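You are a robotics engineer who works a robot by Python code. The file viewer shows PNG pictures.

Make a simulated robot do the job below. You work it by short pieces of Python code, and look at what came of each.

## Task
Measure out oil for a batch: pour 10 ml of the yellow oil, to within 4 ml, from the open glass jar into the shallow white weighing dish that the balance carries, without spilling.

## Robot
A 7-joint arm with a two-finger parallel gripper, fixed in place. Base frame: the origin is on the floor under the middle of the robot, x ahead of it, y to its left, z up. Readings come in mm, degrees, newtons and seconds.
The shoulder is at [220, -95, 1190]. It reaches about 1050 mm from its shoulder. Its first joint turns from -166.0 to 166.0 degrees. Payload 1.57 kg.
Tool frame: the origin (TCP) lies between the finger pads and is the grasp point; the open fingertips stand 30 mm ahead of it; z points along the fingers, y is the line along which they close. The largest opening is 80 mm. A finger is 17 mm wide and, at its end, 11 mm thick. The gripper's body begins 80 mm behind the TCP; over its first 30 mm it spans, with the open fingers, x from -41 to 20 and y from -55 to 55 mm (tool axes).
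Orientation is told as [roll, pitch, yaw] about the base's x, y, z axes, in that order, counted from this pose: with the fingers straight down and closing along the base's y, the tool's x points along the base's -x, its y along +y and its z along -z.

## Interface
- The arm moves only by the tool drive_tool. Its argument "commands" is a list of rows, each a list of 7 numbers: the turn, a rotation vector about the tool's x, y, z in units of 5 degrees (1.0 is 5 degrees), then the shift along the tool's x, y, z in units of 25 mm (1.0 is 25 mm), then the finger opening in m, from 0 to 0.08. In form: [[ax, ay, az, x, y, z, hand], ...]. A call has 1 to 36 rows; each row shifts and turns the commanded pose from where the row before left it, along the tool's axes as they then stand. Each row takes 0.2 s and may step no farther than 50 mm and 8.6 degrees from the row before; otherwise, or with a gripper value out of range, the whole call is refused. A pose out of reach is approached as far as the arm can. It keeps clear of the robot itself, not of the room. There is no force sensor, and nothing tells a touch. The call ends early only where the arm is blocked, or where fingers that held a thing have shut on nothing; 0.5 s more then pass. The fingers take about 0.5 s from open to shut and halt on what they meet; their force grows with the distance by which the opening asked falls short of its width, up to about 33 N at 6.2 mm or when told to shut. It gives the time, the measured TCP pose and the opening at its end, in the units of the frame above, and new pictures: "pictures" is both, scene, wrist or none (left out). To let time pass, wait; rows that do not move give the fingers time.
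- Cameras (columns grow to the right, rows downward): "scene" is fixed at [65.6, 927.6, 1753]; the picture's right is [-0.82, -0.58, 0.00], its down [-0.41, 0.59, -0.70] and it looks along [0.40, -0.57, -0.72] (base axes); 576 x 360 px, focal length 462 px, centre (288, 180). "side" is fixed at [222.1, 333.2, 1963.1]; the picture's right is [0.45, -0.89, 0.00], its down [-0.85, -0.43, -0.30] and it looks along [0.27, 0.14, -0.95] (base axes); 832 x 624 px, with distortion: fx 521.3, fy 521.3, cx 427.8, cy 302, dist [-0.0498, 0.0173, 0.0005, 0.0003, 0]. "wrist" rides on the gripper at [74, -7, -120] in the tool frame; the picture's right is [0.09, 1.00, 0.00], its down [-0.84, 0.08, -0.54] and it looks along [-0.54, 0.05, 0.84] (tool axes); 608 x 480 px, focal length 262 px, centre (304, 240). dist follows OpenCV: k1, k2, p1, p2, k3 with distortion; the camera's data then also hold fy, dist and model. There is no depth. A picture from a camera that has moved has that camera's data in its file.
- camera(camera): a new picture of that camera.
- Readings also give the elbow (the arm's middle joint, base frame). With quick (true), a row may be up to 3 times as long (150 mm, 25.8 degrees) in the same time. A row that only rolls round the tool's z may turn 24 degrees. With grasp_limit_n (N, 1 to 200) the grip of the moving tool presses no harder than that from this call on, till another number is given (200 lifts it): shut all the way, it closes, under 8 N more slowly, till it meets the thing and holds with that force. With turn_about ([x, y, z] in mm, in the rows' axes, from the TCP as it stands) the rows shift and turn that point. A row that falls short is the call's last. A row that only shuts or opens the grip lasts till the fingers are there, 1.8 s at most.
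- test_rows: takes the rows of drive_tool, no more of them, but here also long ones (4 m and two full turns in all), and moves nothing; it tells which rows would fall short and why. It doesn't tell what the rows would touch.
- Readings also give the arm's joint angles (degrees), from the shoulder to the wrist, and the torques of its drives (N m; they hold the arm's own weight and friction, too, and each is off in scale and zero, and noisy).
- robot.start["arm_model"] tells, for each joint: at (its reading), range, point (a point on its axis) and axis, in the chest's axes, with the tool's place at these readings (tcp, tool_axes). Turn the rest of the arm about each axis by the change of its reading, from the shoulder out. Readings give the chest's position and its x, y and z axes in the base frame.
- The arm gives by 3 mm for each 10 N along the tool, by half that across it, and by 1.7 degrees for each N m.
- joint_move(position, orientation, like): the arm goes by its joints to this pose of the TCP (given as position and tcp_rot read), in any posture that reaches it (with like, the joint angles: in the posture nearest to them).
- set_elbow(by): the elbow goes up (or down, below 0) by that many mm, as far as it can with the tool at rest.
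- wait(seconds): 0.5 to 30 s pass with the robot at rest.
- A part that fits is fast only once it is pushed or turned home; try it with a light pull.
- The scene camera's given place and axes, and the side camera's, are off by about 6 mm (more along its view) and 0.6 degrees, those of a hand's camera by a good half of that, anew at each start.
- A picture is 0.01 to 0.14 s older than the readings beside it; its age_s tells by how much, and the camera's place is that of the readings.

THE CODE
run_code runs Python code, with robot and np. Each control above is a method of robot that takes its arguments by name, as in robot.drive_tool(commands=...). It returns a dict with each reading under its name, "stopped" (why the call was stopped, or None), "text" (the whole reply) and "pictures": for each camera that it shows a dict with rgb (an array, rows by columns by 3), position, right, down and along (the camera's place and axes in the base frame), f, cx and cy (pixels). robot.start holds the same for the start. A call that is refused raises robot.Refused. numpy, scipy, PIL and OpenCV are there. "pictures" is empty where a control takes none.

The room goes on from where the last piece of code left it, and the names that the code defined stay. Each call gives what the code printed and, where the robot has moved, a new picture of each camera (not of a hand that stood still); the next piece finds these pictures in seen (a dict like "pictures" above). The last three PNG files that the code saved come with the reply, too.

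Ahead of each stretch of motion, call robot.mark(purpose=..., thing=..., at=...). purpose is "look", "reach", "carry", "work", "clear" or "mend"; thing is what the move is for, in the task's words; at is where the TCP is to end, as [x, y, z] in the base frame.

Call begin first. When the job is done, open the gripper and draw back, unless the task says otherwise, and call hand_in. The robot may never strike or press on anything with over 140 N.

Request:
begin()

```text
The code runs in /workdir/runs/start0.
clock: 0.0
position: [401.3, 260.4, 1302.4]
tcp_rot: [-0.1, 0.1, 0.0]
gripper_width: 80.3
joint angles: [-59.5, -2.2, 3.6, 112.7, -23.4, 82.3, 39.4]
joint torques: [0.2, -10.21, 0.14, -9.5, 0.05, 0.0, 0.11]
elbow: [231.0, -72.2, 1621.9]
chest position: [220.2, -1.0, 1189.0]
chest axes: [[1.0, 0.0, -0.0007], [0.0, 1.0, 0.0001], [0.0007, -0.0001, 1.0]]
at 0 s; pictures: scene, wrist, side
```

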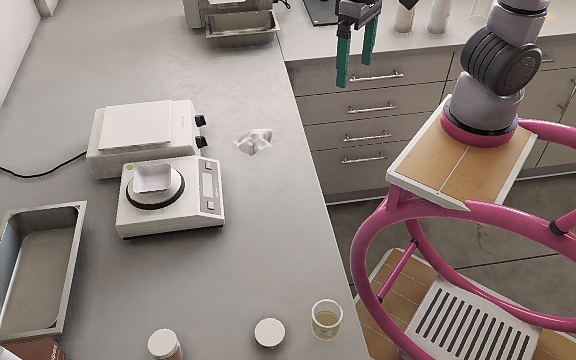

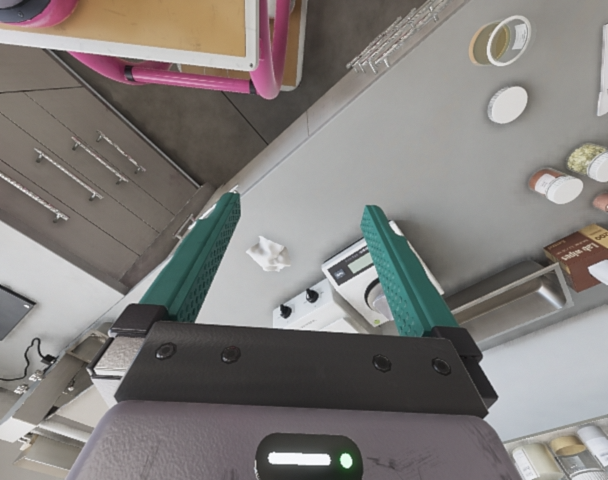

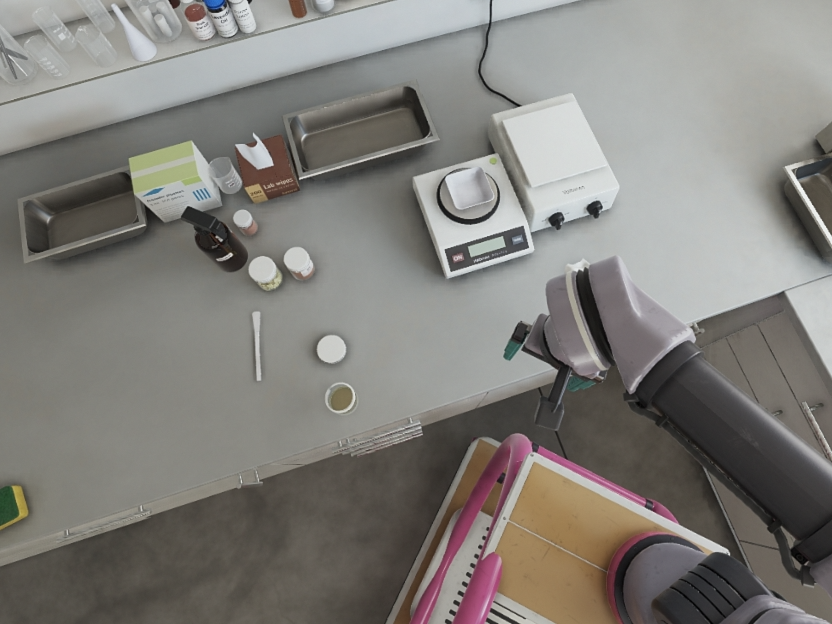

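```python
import cv2
from PIL import Image
print(robot.start.keys())
print(robot.start['arm_model'])
P0=robot.start['pictures']
for k,v in P0.items():
    print(k,{a:(b if a!='rgb' else b.shape) for a,b in v.items()})
def crop(p,box,s,name):
    im=Image.fromarray(p['rgb'] if isinstance(p,dict) else p).crop(box)
    im=im.resize((int(im.width*s),int(im.height*s)),Image.LANCZOS); im.save(name)
crop(P0['side'],(400,140,560,290),6,'a.png')
crop(P0['scene'],(100,140,240,250),7,'b.png')
crop(P0['side'],(290,320,390,430),8,'c.png')
```

```text
dict_keys(['stopped', 'text', 'clock', 'position', 'tcp_rot', 'gripper_width', 'joint angles', 'joint torques', 'elbow', 'chest position', 'chest axes', 'pictures', 'arm_model'])
{'at': [-59.46, -2.18, 3.58, 112.66, -23.44, 82.34, 39.36], 'range': [[-164.0, 164.0], [-84.0, 118.0], [-147.0, 147.0], [2.0, 147.0], [-164.0, 164.0], [-164.0, 164.0], [-172.0, 172.0]], 'point': [[-0.7, -94.9, -149.4], [-0.8, -94.9, 0.6], [-3.4, -99.2, 130.9], [8.8, -73.0, 436.5], [67.7, 42.6, 431.3], [179.2, 261.3, 339.7], [179.2, 261.3, 269.7]], 'axis': [[0.0007, -0.0001, -1.0], [-0.8613, 0.5081, -0.0006], [-0.02, -0.0327, 0.9993], [-0.8913, 0.4534, -0.003], [0.4257, 0.8346, -0.3496], [-0.5489, 0.6698, -0.5], [0.0002, 0.0004, -1.0]], 'slides': [False, False, False, False, False, False, False], 'tcp': [179.3, 261.4, 114.7], 'tool_axes': [[-1.0, 0.0002, -0.0002], [0.0002, 1.0, 0.0004], [0.0002, 0.0004, -1.0]]}
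scene {'position': array([  65.6,  927.6, 1753. ]), 'right': array([-0.8164, -0.5775,  0.    ]), 'down': array([-0.4147,  0.5863, -0.6959]), 'along': array([ 0.4019, -0.5681, -0.7182]), 'f': 461.5, 'cx': 288.0, 'cy': 180.0, 'age_s': 0.025, 'rgb': (360, 576, 3)}
wrist {'position': array([ 327.2,  254.9, 1424.8]), 'right': array([-9.090e-02,  9.959e-01,  7.000e-04]), 'down': array([0.8376, 0.0761, 0.541 ]), 'along': array([ 0.5386,  0.0498, -0.8411]), 'f': 261.5, 'cx': 304.0, 'cy': 240.0, 'age_s': 0.038, 'rgb': (480, 608, 3)}
side {'position': array([ 222.1,  333.2, 1963.1]), 'right': array([ 0.4527, -0.8916,  0.    ]), 'down': array([-0.8503, -0.4317, -0.3009]), 'along': array([ 0.2683,  0.1362, -0.9537]), 'f': 521.3, 'cx': 427.8, 'cy': 302.0, 'fy': 521.3, 'dist': array([-0.0498,  0.0173,  0.0005,  0.0003,  0.    ]), 'model': 'radial', 'age_s': 0.03, 'rgb': (624, 832, 3)}
at 0 s; pictures: a.png, b.png, c.png
```

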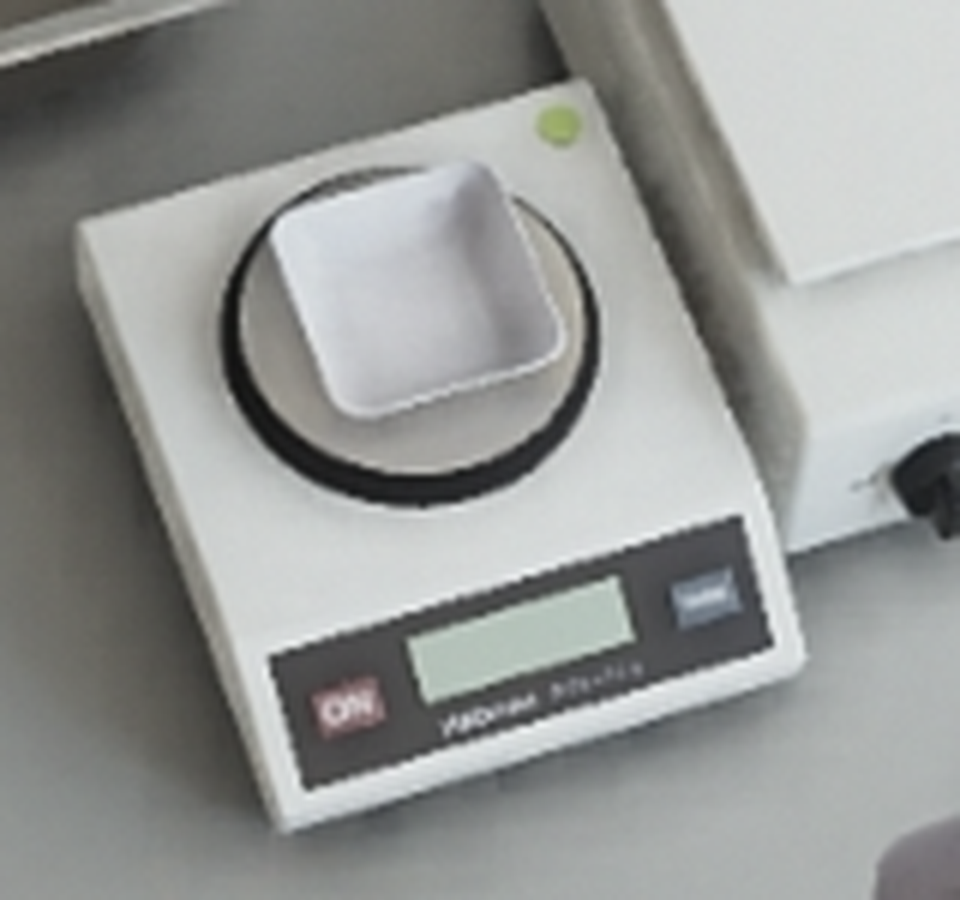

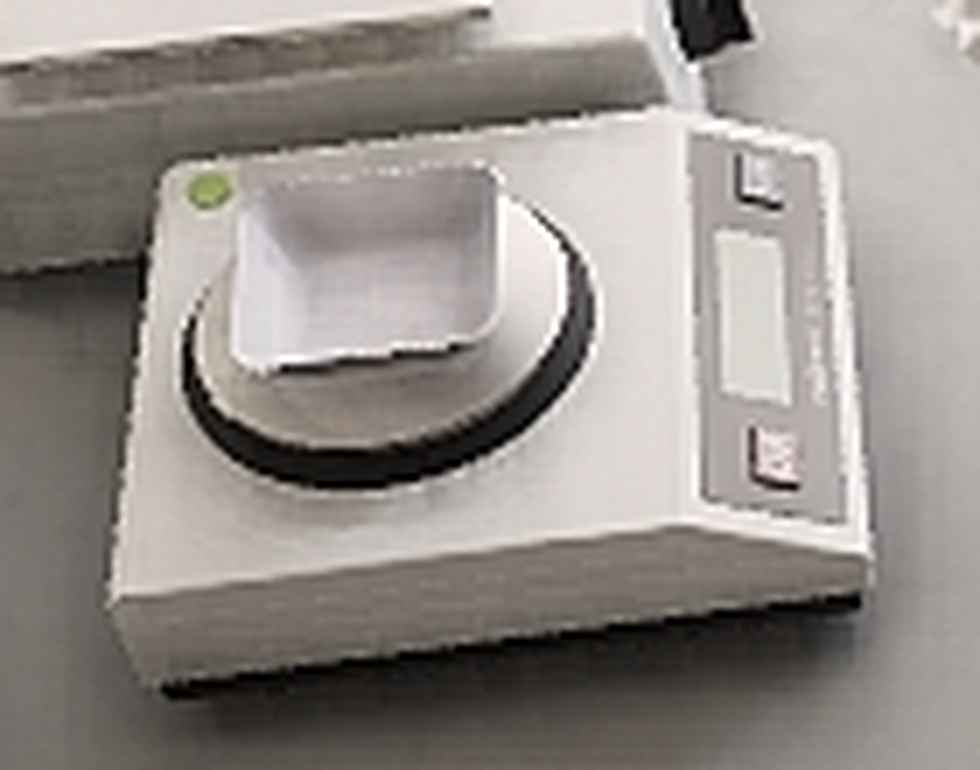

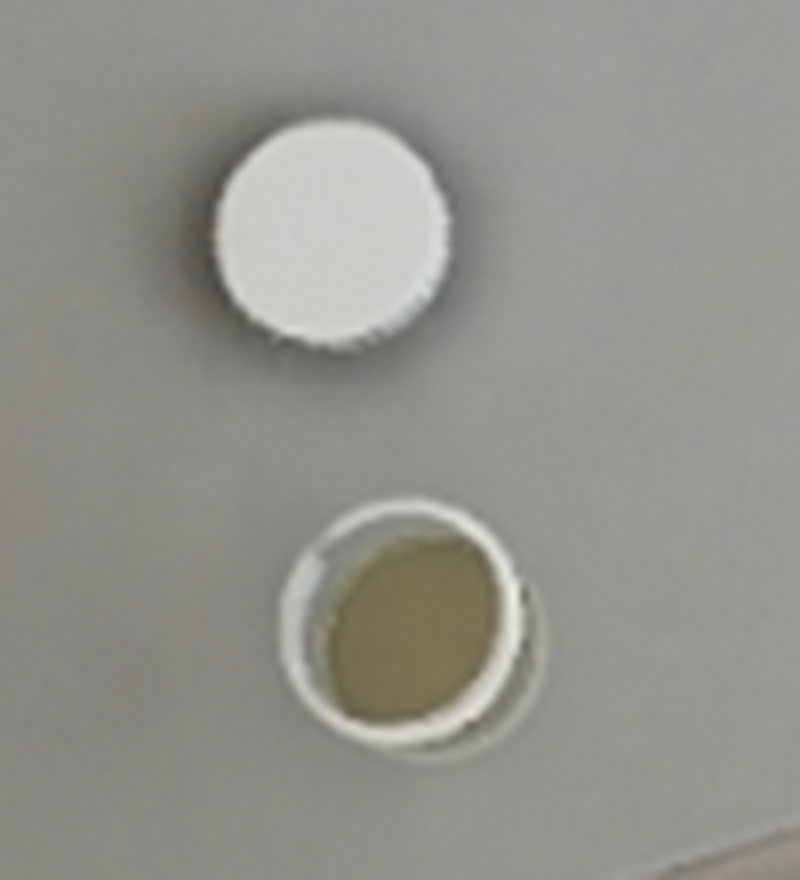

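```python
crop(P0['scene'],(295,285,360,350),14,'a.png')
crop(P0['wrist'],(455,0,545,130),8,'b.png')
crop(P0['wrist'],(300,200,460,350),6,'c.png')
```

```text
at 0 s; pictures: a.png, b.png, c.png
```

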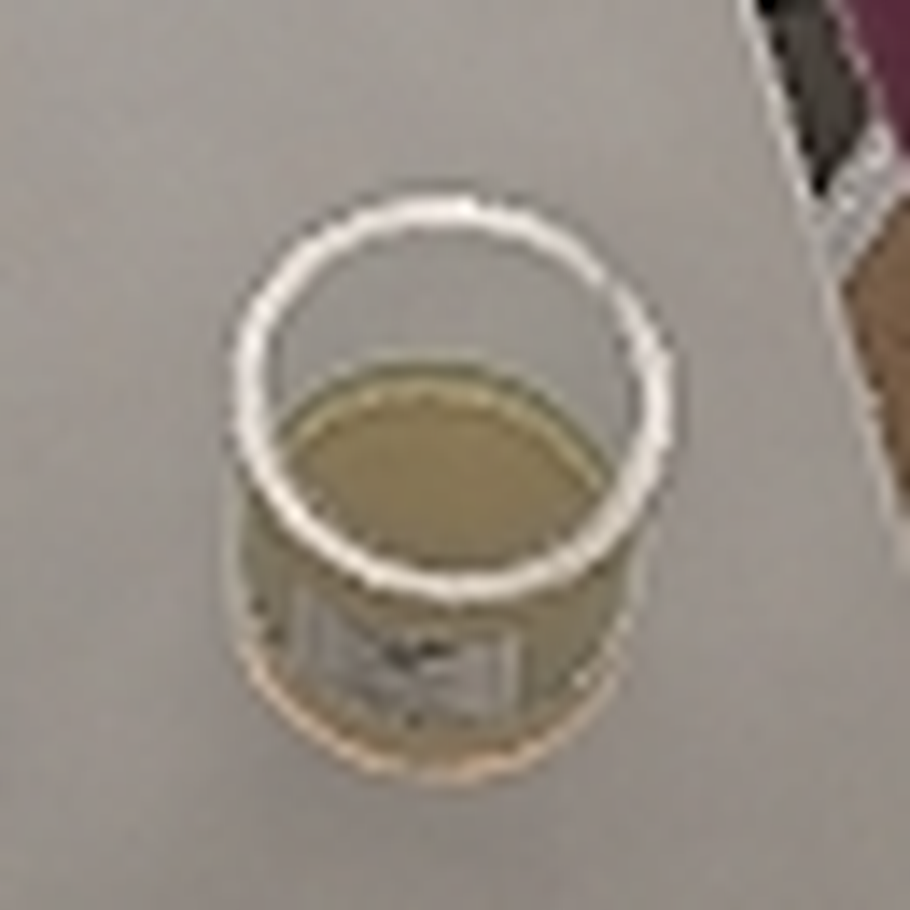

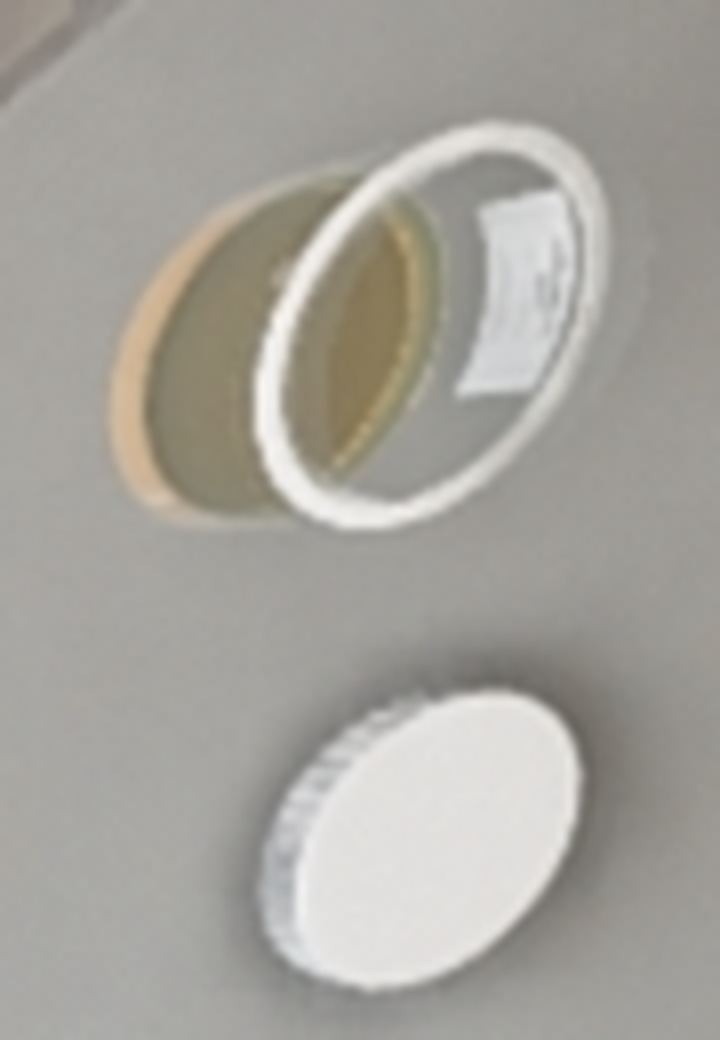

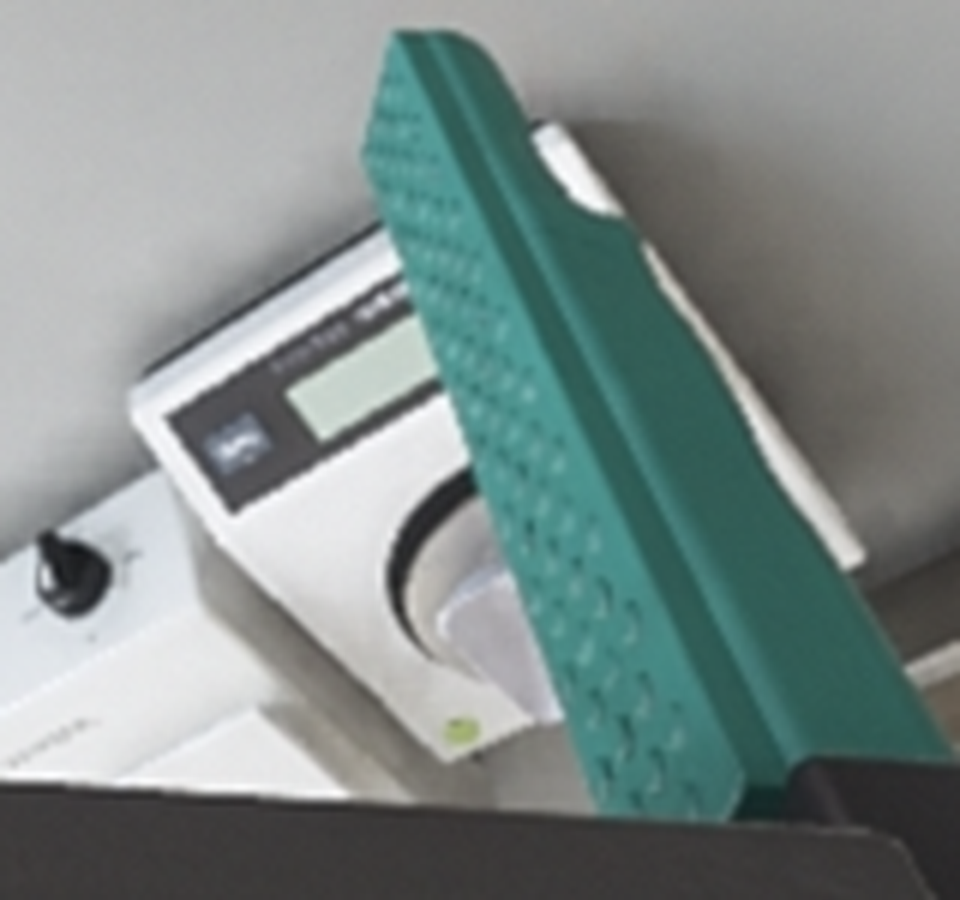

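```python
from scipy.spatial.transform import Rotation as Rot
from scipy.optimize import least_squares
np.set_printoptions(precision=2,suppress=True,linewidth=150)
def camR(p): 
    M=np.array([p['right'],p['down'],p['along']],float)
    u,s,vt=np.linalg.svd(M); return u@vt
def proj(p,X):
    X=np.atleast_2d(np.array(X,float)); c=(X-p['position'])@camR(p).T
    x=c[:,0]/c[:,2]; y=c[:,1]/c[:,2]
    if 'dist' in p:
        k1,k2,p1,p2,k3=p['dist']; r2=x*x+y*y; k=1+k1*r2+k2*r2**2+k3*r2**3
        x,y=x*k+2*p1*x*y+p2*(r2+2*x*x), y*k+p1*(r2+2*y*y)+2*p2*x*y
    return np.c_[p['f']*x+p['cx'],p.get('fy',p['f'])*y+p['cy']]
def ray(p,uv):
    x=(uv[0]-p['cx'])/p['f']; y=(uv[1]-p['cy'])/p.get('fy',p['f'])
    if 'dist' in p:
        x,y=cv2.undistortPoints(np.array([[[x,y]]],float),np.eye(3),np.array(p['dist'],float))[0,0]
    d=camR(p).T@np.array([x,y,1.]); return np.array(p['position'],float),d/np.linalg.norm(d)
def tri(obs):
    A=np.zeros((3,3));b=np.zeros(3)
    for p,uv in obs:
        o,d=ray(p,uv); M=np.eye(3)-np.outer(d,d); A+=M;b+=M@o
    X=np.linalg.solve(A,b)
    return X,[ (proj(p,X)[0]-uv) for p,uv in obs]
def onz(p,uv,z):
    o,d=ray(p,uv); return o+d*(z-o[2])/d[2]
sc,si,wr=P0['scene'],P0['side'],P0['wrist']
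def U(o,s,xy): return np.array([o[0]+xy[0]/s,o[1]+xy[1]/s])
pts={
'rim':[(sc,U((295,285),14,(454,400))),(si,U((290,320),8,(401,622))),(wr,U((455,0),8,(430,326)))],
'lid':[(sc,np.array([269.5,331.5])),(si,U((290,320),8,(332,230))),(wr,U((455,0),8,(440,838)))],
'green':[(sc,U((100,140),7,(208,188))),(si,U((400,140),6,(560,125))),(wr,U((300,200),6,(460,730)))],
'tare':[(sc,U((100,140),7,(762,178))),(si,U((400,140),6,(707,597))),(wr,U((300,200),6,(238,444)))],
'lcdTR':[(sc,U((100,140),7,(714,232))),(si,U((400,140),6,(617,574))),(wr,U((300,200),6,(322,443)))],
'lcdBR':[(sc,U((100,140),7,(779,237))),(si,U((400,140),6,(636,639))),(wr,U((300,200),6,(286,390)))],
'on':[(sc,U((100,140),7,(777,455))),(si,U((400,140),6,(348,707)))],
'dishc':[(sc,U((100,140),7,(367,267))),(si,U((400,140),6,(418,289)))],
'panc':[(sc,U((100,140),7,(382,318))),(si,U((400,140),6,(412,325)))],
'FL':[(sc,U((100,140),7,(868,555))),(si,U((400,140),6,(285,828))),(wr,U((300,200),6,(552,128)))],
'FR':[(sc,U((100,140),7,(832,145))),(si,U((400,140),6,(803,660))),(wr,U((300,200),6,(134,410)))],
'BL':[(sc,U((100,140),7,(112,600))),(si,U((400,140),6,(78,226))),(wr,U((300,200),6,(862,562)))],
'BR':[(sc,U((100,140),7,(168,163))),(si,U((400,140),6,(585,79))),(wr,U((300,200),6,(445,762)))],
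}
for k,o in pts.items():
    X,r=tri(o); print(k,X,np.array(r).ravel())
```

```text
rim [256.81 540.84 955.3 ] [-3.72 -1.37 -0.5   0.07  0.13 -5.88]
lid [337.21 615.28 912.44] [-2.94 -1.59 -0.53  0.11 -0.14 -3.69]
green [852.74 492.54 967.87] [-1.92 -1.25 -0.23  2.07 -0.08 -0.39]
tare [707.29 370.57 959.82] [-2.42 -1.87 -1.27  2.1  -0.76 -1.12]
lcdTR [700.57 401.93 962.56] [-2.39 -1.99 -1.01  1.78 -0.56 -1.48]
lcdBR [684.67 386.19 954.6 ] [-2.01 -1.45 -0.99  1.82 -0.6  -0.78]
on [615.97 463.04 953.95] [-1.89 -0.85 -0.19  2.26]
dishc [751.73 504.15 996.52] [-1.88 -0.93 -0.1   2.27]
panc [751.35 504.3  972.31] [-1.74 -0.85 -0.09  2.09]
FL [575.33 466.21 934.18] [-1.47 -0.84 -0.02  1.05  0.07 -0.82]
FR [709.59 331.45 942.6 ] [-1.86 -1.32 -1.31  1.74 -0.86 -0.59]
BL [740.42 631.48 963.39] [-2.19 -1.7   0.44  1.09  0.4  -1.66]
BR [874.98 491.9  967.1 ] [-2.04 -1.24  0.01  2.28  0.1  -0.33]
at 0 s; pictures: none, as the robot has not moved
```

```python
def avgpic(cam,n=8):
    ims=[];p=None
    for i in range(n):
        p=robot.camera(camera=cam)['pictures'][cam]; ims.append(p['rgb'].astype(float))
    q=dict(p); q['f32']=np.mean(ims,0); q['rgb']=np.clip(q['f32']+.5,0,255).astype(np.uint8); q['sd']=np.std(ims,0).mean()
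    return q
A0={c:avgpic(c) for c in ['scene','side','wrist']}
for c in A0: print(c,A0[c]['sd'],A0[c]['position'],A0[c]['along'])
crop(A0['scene'],(0,0,576,360),2.7,'a.png')
crop(A0['side'],(200,120,680,480),3.2,'b.png')
crop(A0['wrist'],(0,0,608,480),2.5,'c.png')
```

```text
scene 0.6899197461323894 [  65.6  927.6 1753. ] [ 0.4  -0.57 -0.72]
side 0.6908606586924261 [ 222.1  333.2 1963.1] [ 0.27  0.14 -0.95]
wrist 3.0208507433529945 [ 327.2  254.9 1424.8] [ 0.54  0.05 -0.84]
at 0 s; pictures: a.png, b.png, c.png
```

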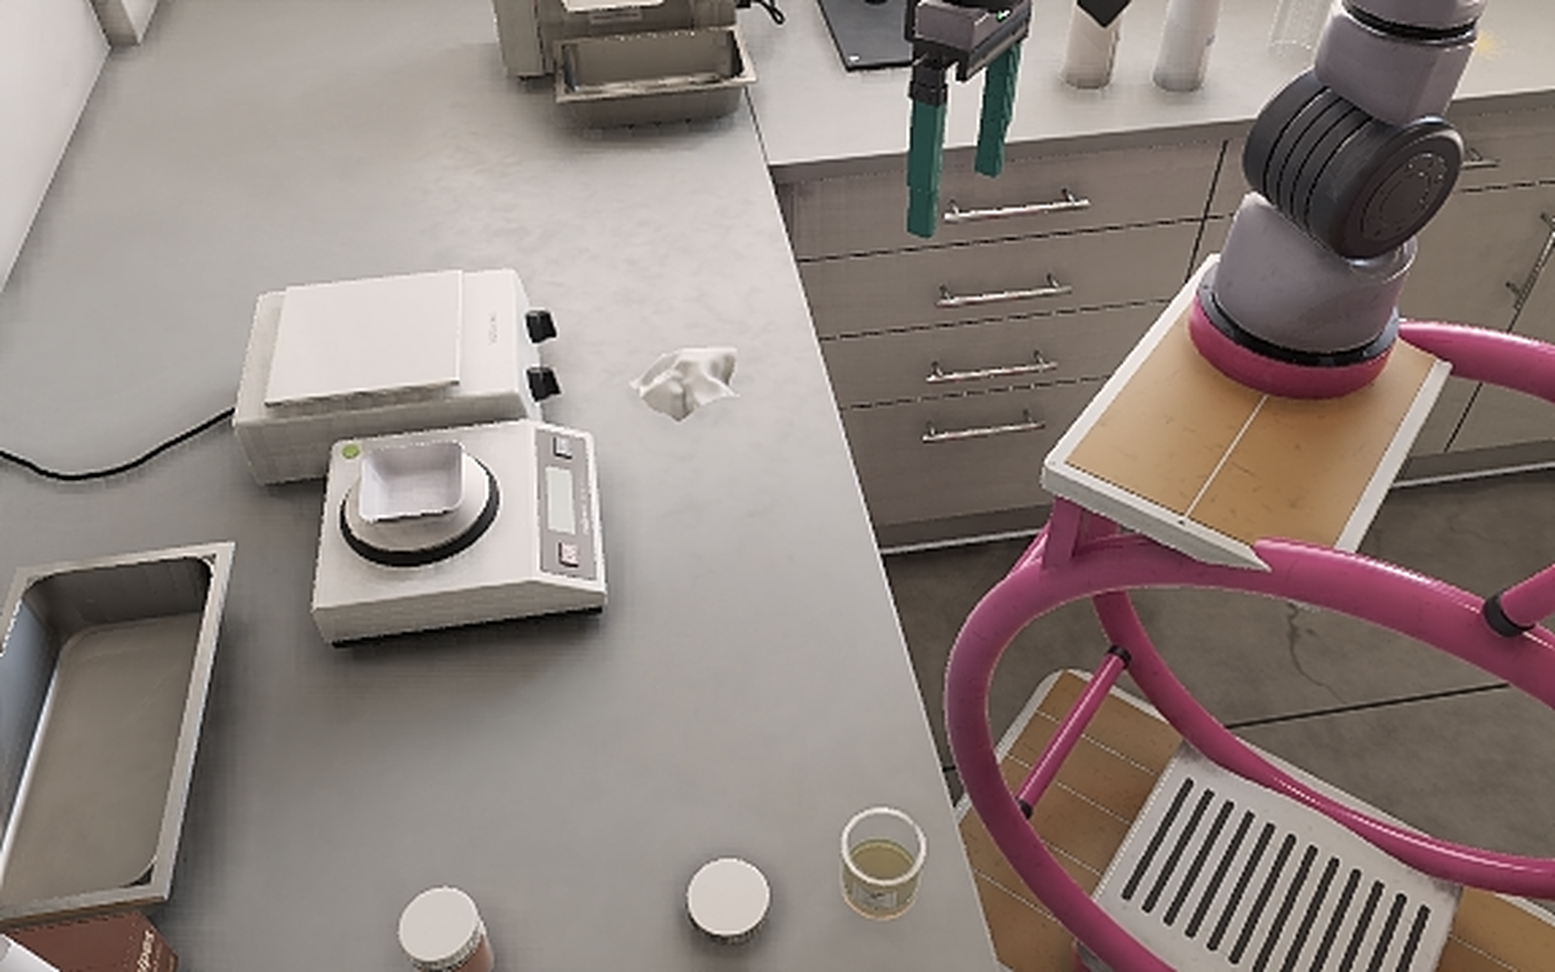

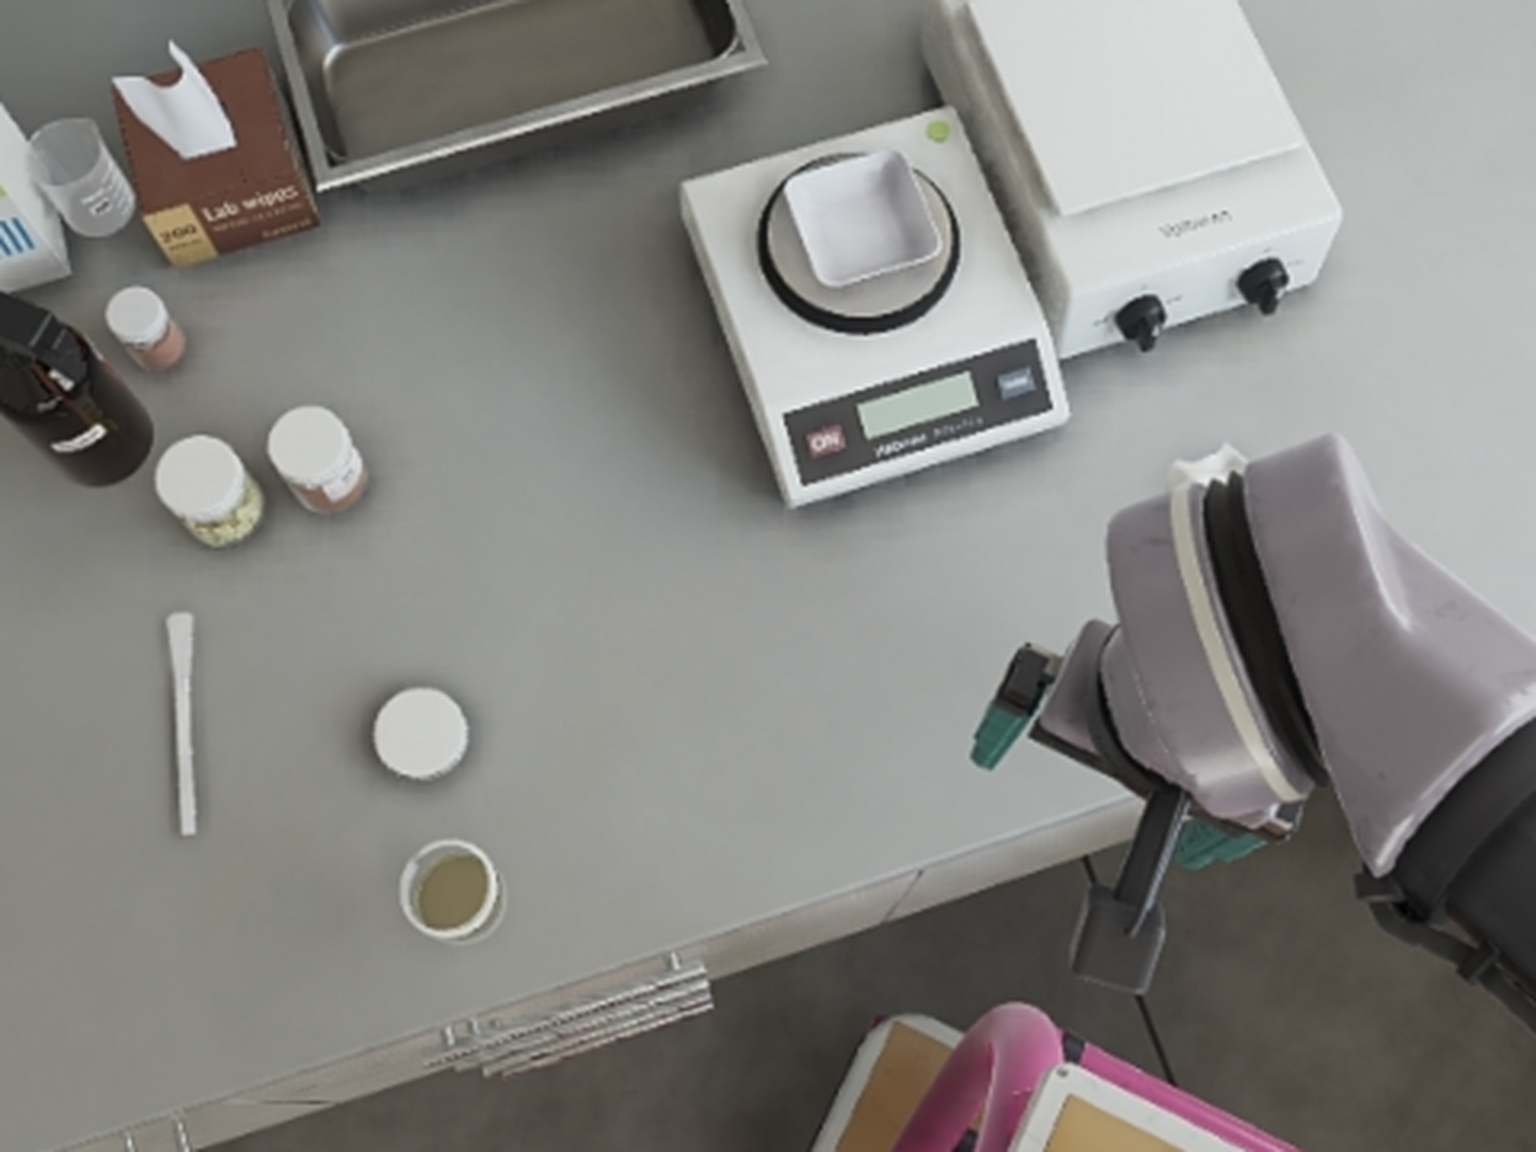

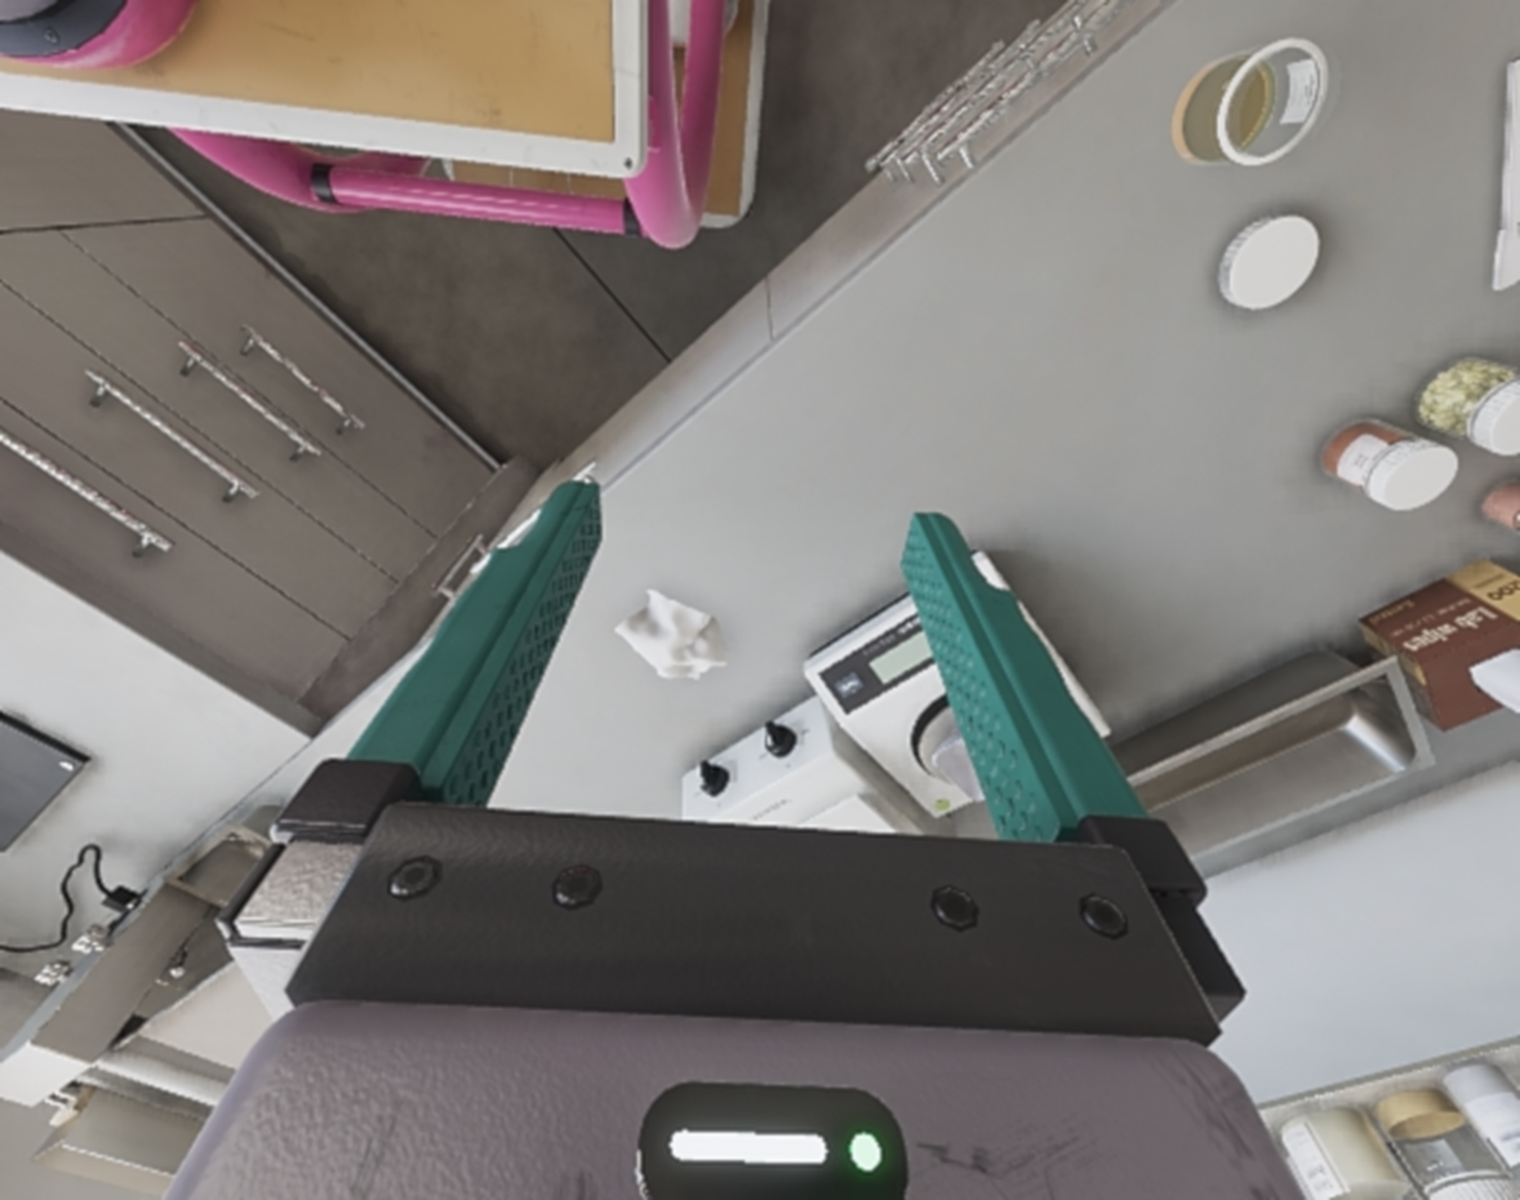

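```python
R_ref=np.diag([-1.,1,-1])
def Rtool(rpy): return Rot.from_euler('xyz',rpy,degrees=True).as_matrix()@R_ref
def rpy_of(R): return Rot.from_matrix(R@R_ref.T).as_euler('xyz',degrees=True)
p0=np.array(robot.start['position']); R0=Rtool(robot.start['tcp_rot'])
def overlay(p,box,s,name,curves=[],points=[]):
    im=Image.fromarray(p['rgb']).crop(box); im=np.array(im.resize((int(im.width*s),int(im.height*s)),Image.BICUBIC))
    cols=[(255,0,0),(0,0,255),(0,200,0),(255,0,255),(0,200,200),(255,160,0)]
    for i,c in enumerate(curves):
        uv=(proj(p,c)-box[:2])*s-.5
        cv2.polylines(im,[np.round(uv*16).astype(np.int32)],False,cols[i%6],1,cv2.LINE_AA,4)
    for X in points:
        uv=(proj(p,X)[0]-box[:2])*s-.5
        cv2.circle(im,tuple(int(round(v)) for v in uv),3,(255,0,0),-1)
    if name: Image.fromarray(im).save(name)
    return im
def fing(p,R,w):
    out=[]
    for sg in (1,-1):
        c=np.array([[8.5,w/2,-30],[8.5,w/2,30],[-8.5,w/2,30],[-8.5,w/2+11,30],[8.5,w/2+11,30],[8.5,w/2,30],[-8.5,w/2,30],[-8.5,w/2,-30]])*[1,sg,1]
        out.append(p+c@R.T)
    return out
overlay(A0['scene'],(320,10,400,100),10,'a.png',fing(p0,R0,80))
overlay(A0['side'],(490,310,620,400),8,'b.png',fing(p0,R0,80))
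overlay(A0['wrist'],(200,170,410,260),6,'c.png',fing(p0,R0,80));
```

```text
at 0 s; pictures: a.png, b.png, c.png
```

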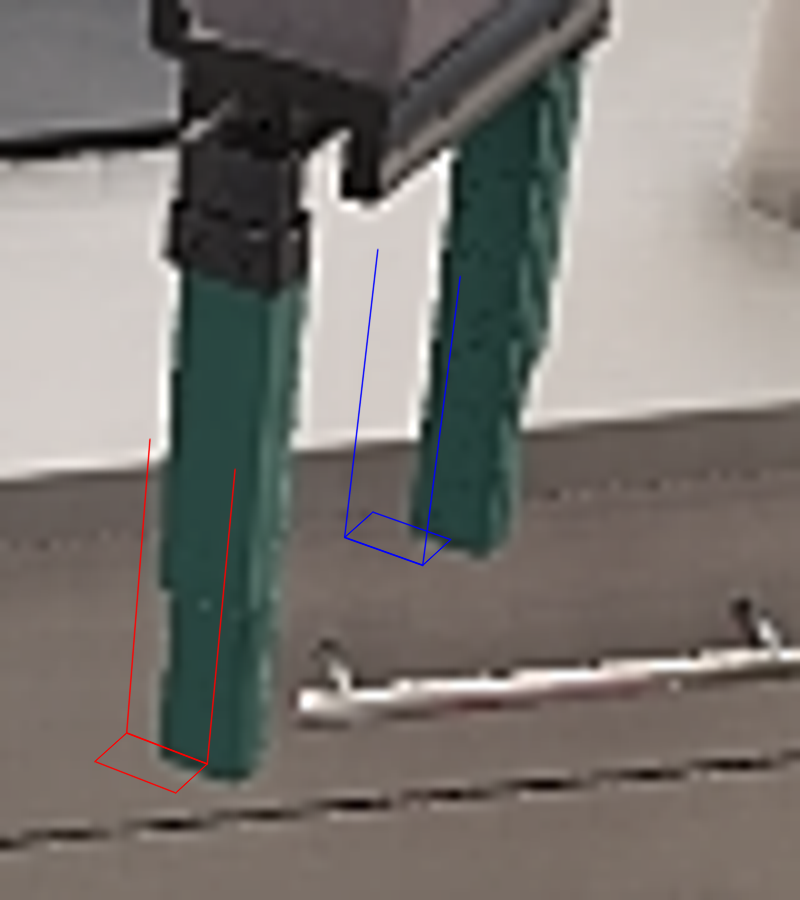

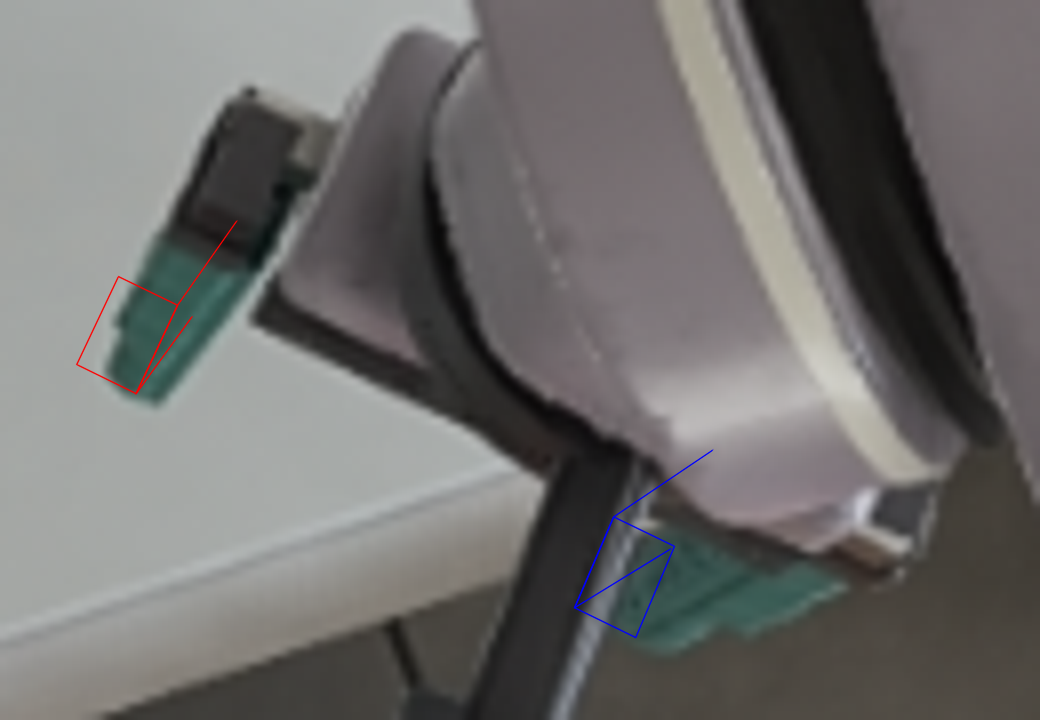

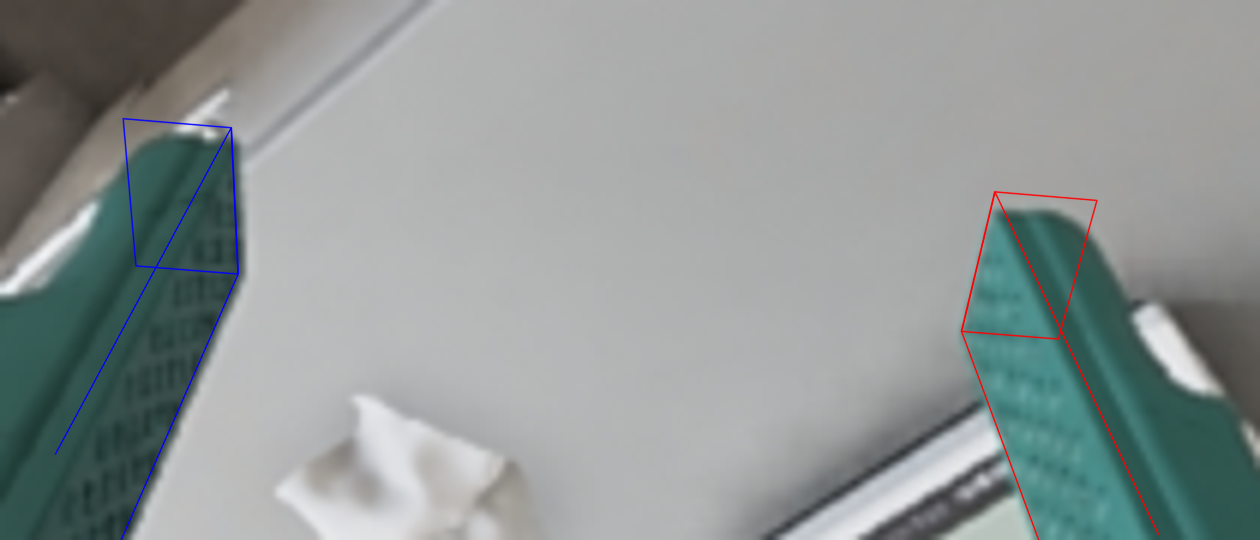

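```python
def S(xy): return ('scene',U((0,0),2.7,xy))
def D(xy): return ('side',U((200,120),3.2,xy))
def W(xy): return ('w0',U((0,0),2.5,xy))
nm={id(sc):'scene',id(si):'side',id(wr):'w0'}
OBS={k:[(nm[id(p)],uv) for p,uv in o] for k,o in pts.items()}
OBS['lid'][0]=S((728,896))
OBS.update({
'screw':[S((1059,466)),D((1064,1073)),W((628,162))],
'lid2':[S((440,926)),D((307,444)),W((1418,478))],
'tray1':[S((235,543)),D((767,63))],
'tray2':[S((166,899)),D((318,190)),W((1394,657))],
'hp1':[S((459,381)),D((1062,212)),W((861,793))],
'hp2':[S((462,271)),D((1303,143))],
})
for k in ['FL','FR','BL','BR']: OBS.pop(k)
KN=[('w0',p0+R0@[7.5,-40,30],U((200,170),6,(238,142))),('w0',p0+R0@[-7.5,-40,30],U((200,170),6,(243,272))),
('w0',p0+R0@[7.5,40,30],U((200,170),6,(996,211))),('w0',p0+R0@[-7.5,40,30],U((200,170),6,(962,333))),
('scene',p0+R0@[-7.5,-40,30],U((320,10),10,(412,531))),('scene',p0+R0@[7.5,-40,30],U((320,10),10,(486,557))),
('scene',p0+R0@[0,47,30],U((320,10),10,(202,770))),
('side',p0+R0@[7.5,40,30],U((490,310),8,(157,407)))]
VIEWS={'scene':A0['scene'],'side':A0['side'],'w0':A0['wrist']}
def adj(p,c):
    q=dict(p); M=camR(p); M2=Rot.from_rotvec(np.radians(c[3:6])).as_matrix()@M
    q['position']=np.array(p['position'])+M.T@c[:3]; q['right'],q['down'],q['along']=M2; return q
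def ci(n): return 0 if n.startswith('scene') else 1 if n.startswith('side') else 2
def BA(verbose=True,extra=None):
    keys=list(OBS); X0=[tri([(VIEWS[n],uv) for n,uv in OBS[k]])[0] for k in keys]
    def res(x):
        C=x[:18].reshape(3,6); X=x[18:].reshape(-1,3); V={n:adj(p,C[ci(n)]) for n,p in VIEWS.items()}
        r=[(C[0]/[4,4,7,.4,.4,.4]),(C[1]/[4,4,7,.4,.4,.4]),(C[2]/[2,2,3,.25,.25,.25])]
        for k,Xk in zip(keys,X):
            for n,uv in OBS[k]: r.append((proj(V[n],Xk)[0]-uv)/.4)
        for n,Xk,uv in KN: r.append((proj(V[n],Xk)[0]-uv)/.8)
        if extra: r.append(extra(dict(zip(keys,X))))
        return np.concatenate(r)
    s=least_squares(res,np.r_[np.zeros(18),np.ravel(X0)],loss='soft_l1',f_scale=2)
    C=s.x[:18].reshape(3,6); X=dict(zip(keys,s.x[18:].reshape(-1,3))); V={n:adj(p,C[ci(n)]) for n,p in VIEWS.items()}
    if verbose:
        print(C,s.cost)
        for k in keys: print(k,X[k],np.ravel([proj(V[n],X[k])[0]-uv for n,uv in OBS[k]]))
        for n,Xk,uv in KN: print(n,proj(V[n],Xk)[0]-uv)
    return C,X,V
C,X,V=BA()
```

```text
[[-1.36 -2.97  8.58  0.13  0.65  0.07]
 [-0.59 -0.85 10.17 -0.09  0.08 -0.22]
 [ 0.02 -0.59 -2.36  0.    0.11  0.21]] 31.55789723119827
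rim [261.08 542.72 955.37] [-0.04  0.08  0.21  0.21  0.14  0.11]
lid [340.93 617.72 911.33] [ 0.19 -0.01 -0.31  0.17 -0.07  0.33]
green [861.18 496.88 961.17] [ 0.26  0.24  0.19 -0.21  0.18  0.05]
tare [715.91 373.89 951.72] [-0.15 -0.2  -0.12  0.01 -0.1  -0.18]
lcdTR [708.6  405.49 955.05] [-0.1  -0.29 -0.05 -0.19 -0.02 -0.5 ]
lcdBR [692.74 389.64 946.78] [ 0.31  0.29  0.05 -0.09  0.03  0.28]
on [621.96 467.91 952.46] [ 0.1   0.05  0.01 -0.1 ]
dishc [757.94 508.75 993.53] [ 0.17  0.09  0.   -0.18]
panc [757.64 508.99 969.38] [ 0.31  0.15  0.01 -0.33]
screw [324.04 180.53 995.71] [-2.48 -0.15 -0.18  0.22 -0.19 -0.2 ]
lid2 [466.73 763.08 962.17] [-0.44 -0.15  0.27  0.12  0.1  -0.41]
tray1 [858.18 627.21 958.11] [-0.04 -0.02  0.    0.05]
tray2 [632.22 856.03 957.11] [-0.05  0.06  0.43 -0.11  0.22 -0.22]
hp1 [818.52 395.55 994.03] [-0.13  0.15 -0.74  0.37 -1.09  0.95]
hp2 [943.01 271.33 991.14] [-0.12 -0.07 -0.    0.11]
w0 [0.55 0.52]
w0 [ 0.6  -0.01]
w0 [-0.75 -0.14]
w0 [ 0.04 -0.31]
scene [0.64 0.  ]
scene [ 0.24 -0.11]
scene [ 1.16 -0.79]
side [ 0.26 -0.31]
at 0 s; pictures: none, as the robot has not moved
```

```python
OBS['screw']=OBS['screw'][1:]; OBS.pop('hp1')
C,X,V=BA()
def circ(c,r,z,n=90):
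    t=np.linspace(0,2*np.pi,n); return np.c_[c[0]+r*np.cos(t),c[1]+r*np.sin(t),np.full(n,z)]
J=X['rim']
cs=[circ(J,30,J[2]),circ(J,26.5,J[2]),circ(J,30,900),circ(J,27,912)]
overlay(V['scene'],(300,290,355,350),16,'a.png',cs)
overlay(V['side'],(315,372,367,424),16,'b.png',cs)
overlay(V['wrist'] if 'wrist' in V else V['w0'],(460,5,540,75),13,'c.png',cs);
```

```text
[[-4.7  -0.2   3.76  0.    0.43  0.01]
 [ 0.58 -1.01  8.92 -0.1   0.19 -0.23]
 [-0.53 -0.8  -1.42  0.05 -0.08  0.26]] 11.357955126246413
rim [260.61 544.   953.51] [-0.25  0.04  0.23  0.24  0.11 -0.01]
lid [340.6  619.27 910.01] [ 0.13 -0.04 -0.31  0.19 -0.08  0.27]
green [859.87 497.75 962.88] [ 0.24  0.3   0.09 -0.11  0.05  0.23]
tare [714.67 374.76 953.5 ] [-0.25 -0.23 -0.21  0.12 -0.18 -0.11]
lcdTR [707.53 406.33 956.63] [-0.18 -0.33 -0.13 -0.09 -0.09 -0.41]
lcdBR [691.66 390.48 948.39] [ 0.21  0.24 -0.02  0.01 -0.04  0.34]
on [621.48 468.71 953.07] [ 0.02  0.01  0.   -0.02]
dishc [757.43 509.53 994.55] [ 0.15  0.08  0.   -0.15]
panc [757.03 509.78 970.48] [ 0.28  0.14  0.01 -0.29]
screw [325.07 179.82 987.3 ] [-0.18 -0.06 -0.15  0.01]
lid2 [466.57 765.04 961.66] [-0.3  -0.12  0.15  0.09  0.06 -0.27]
tray1 [857.49 628.06 959.44] [-0.06 -0.03  0.    0.07]
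tray2 [631.97 857.87 957.53] [ 0.06  0.13  0.29 -0.12  0.14 -0.03]
hp2 [940.43 272.32 994.4 ] [-0.2  -0.11 -0.    0.18]
w0 [0.17 0.3 ]
w0 [ 0.19 -0.1 ]
w0 [-0.44 -0.12]
w0 [ 0.26 -0.2 ]
scene [0.03 0.28]
scene [-0.41  0.14]
scene [ 0.82 -0.73]
side [ 0.3  -0.24]
at 0 s; pictures: a.png, b.png, c.png
```

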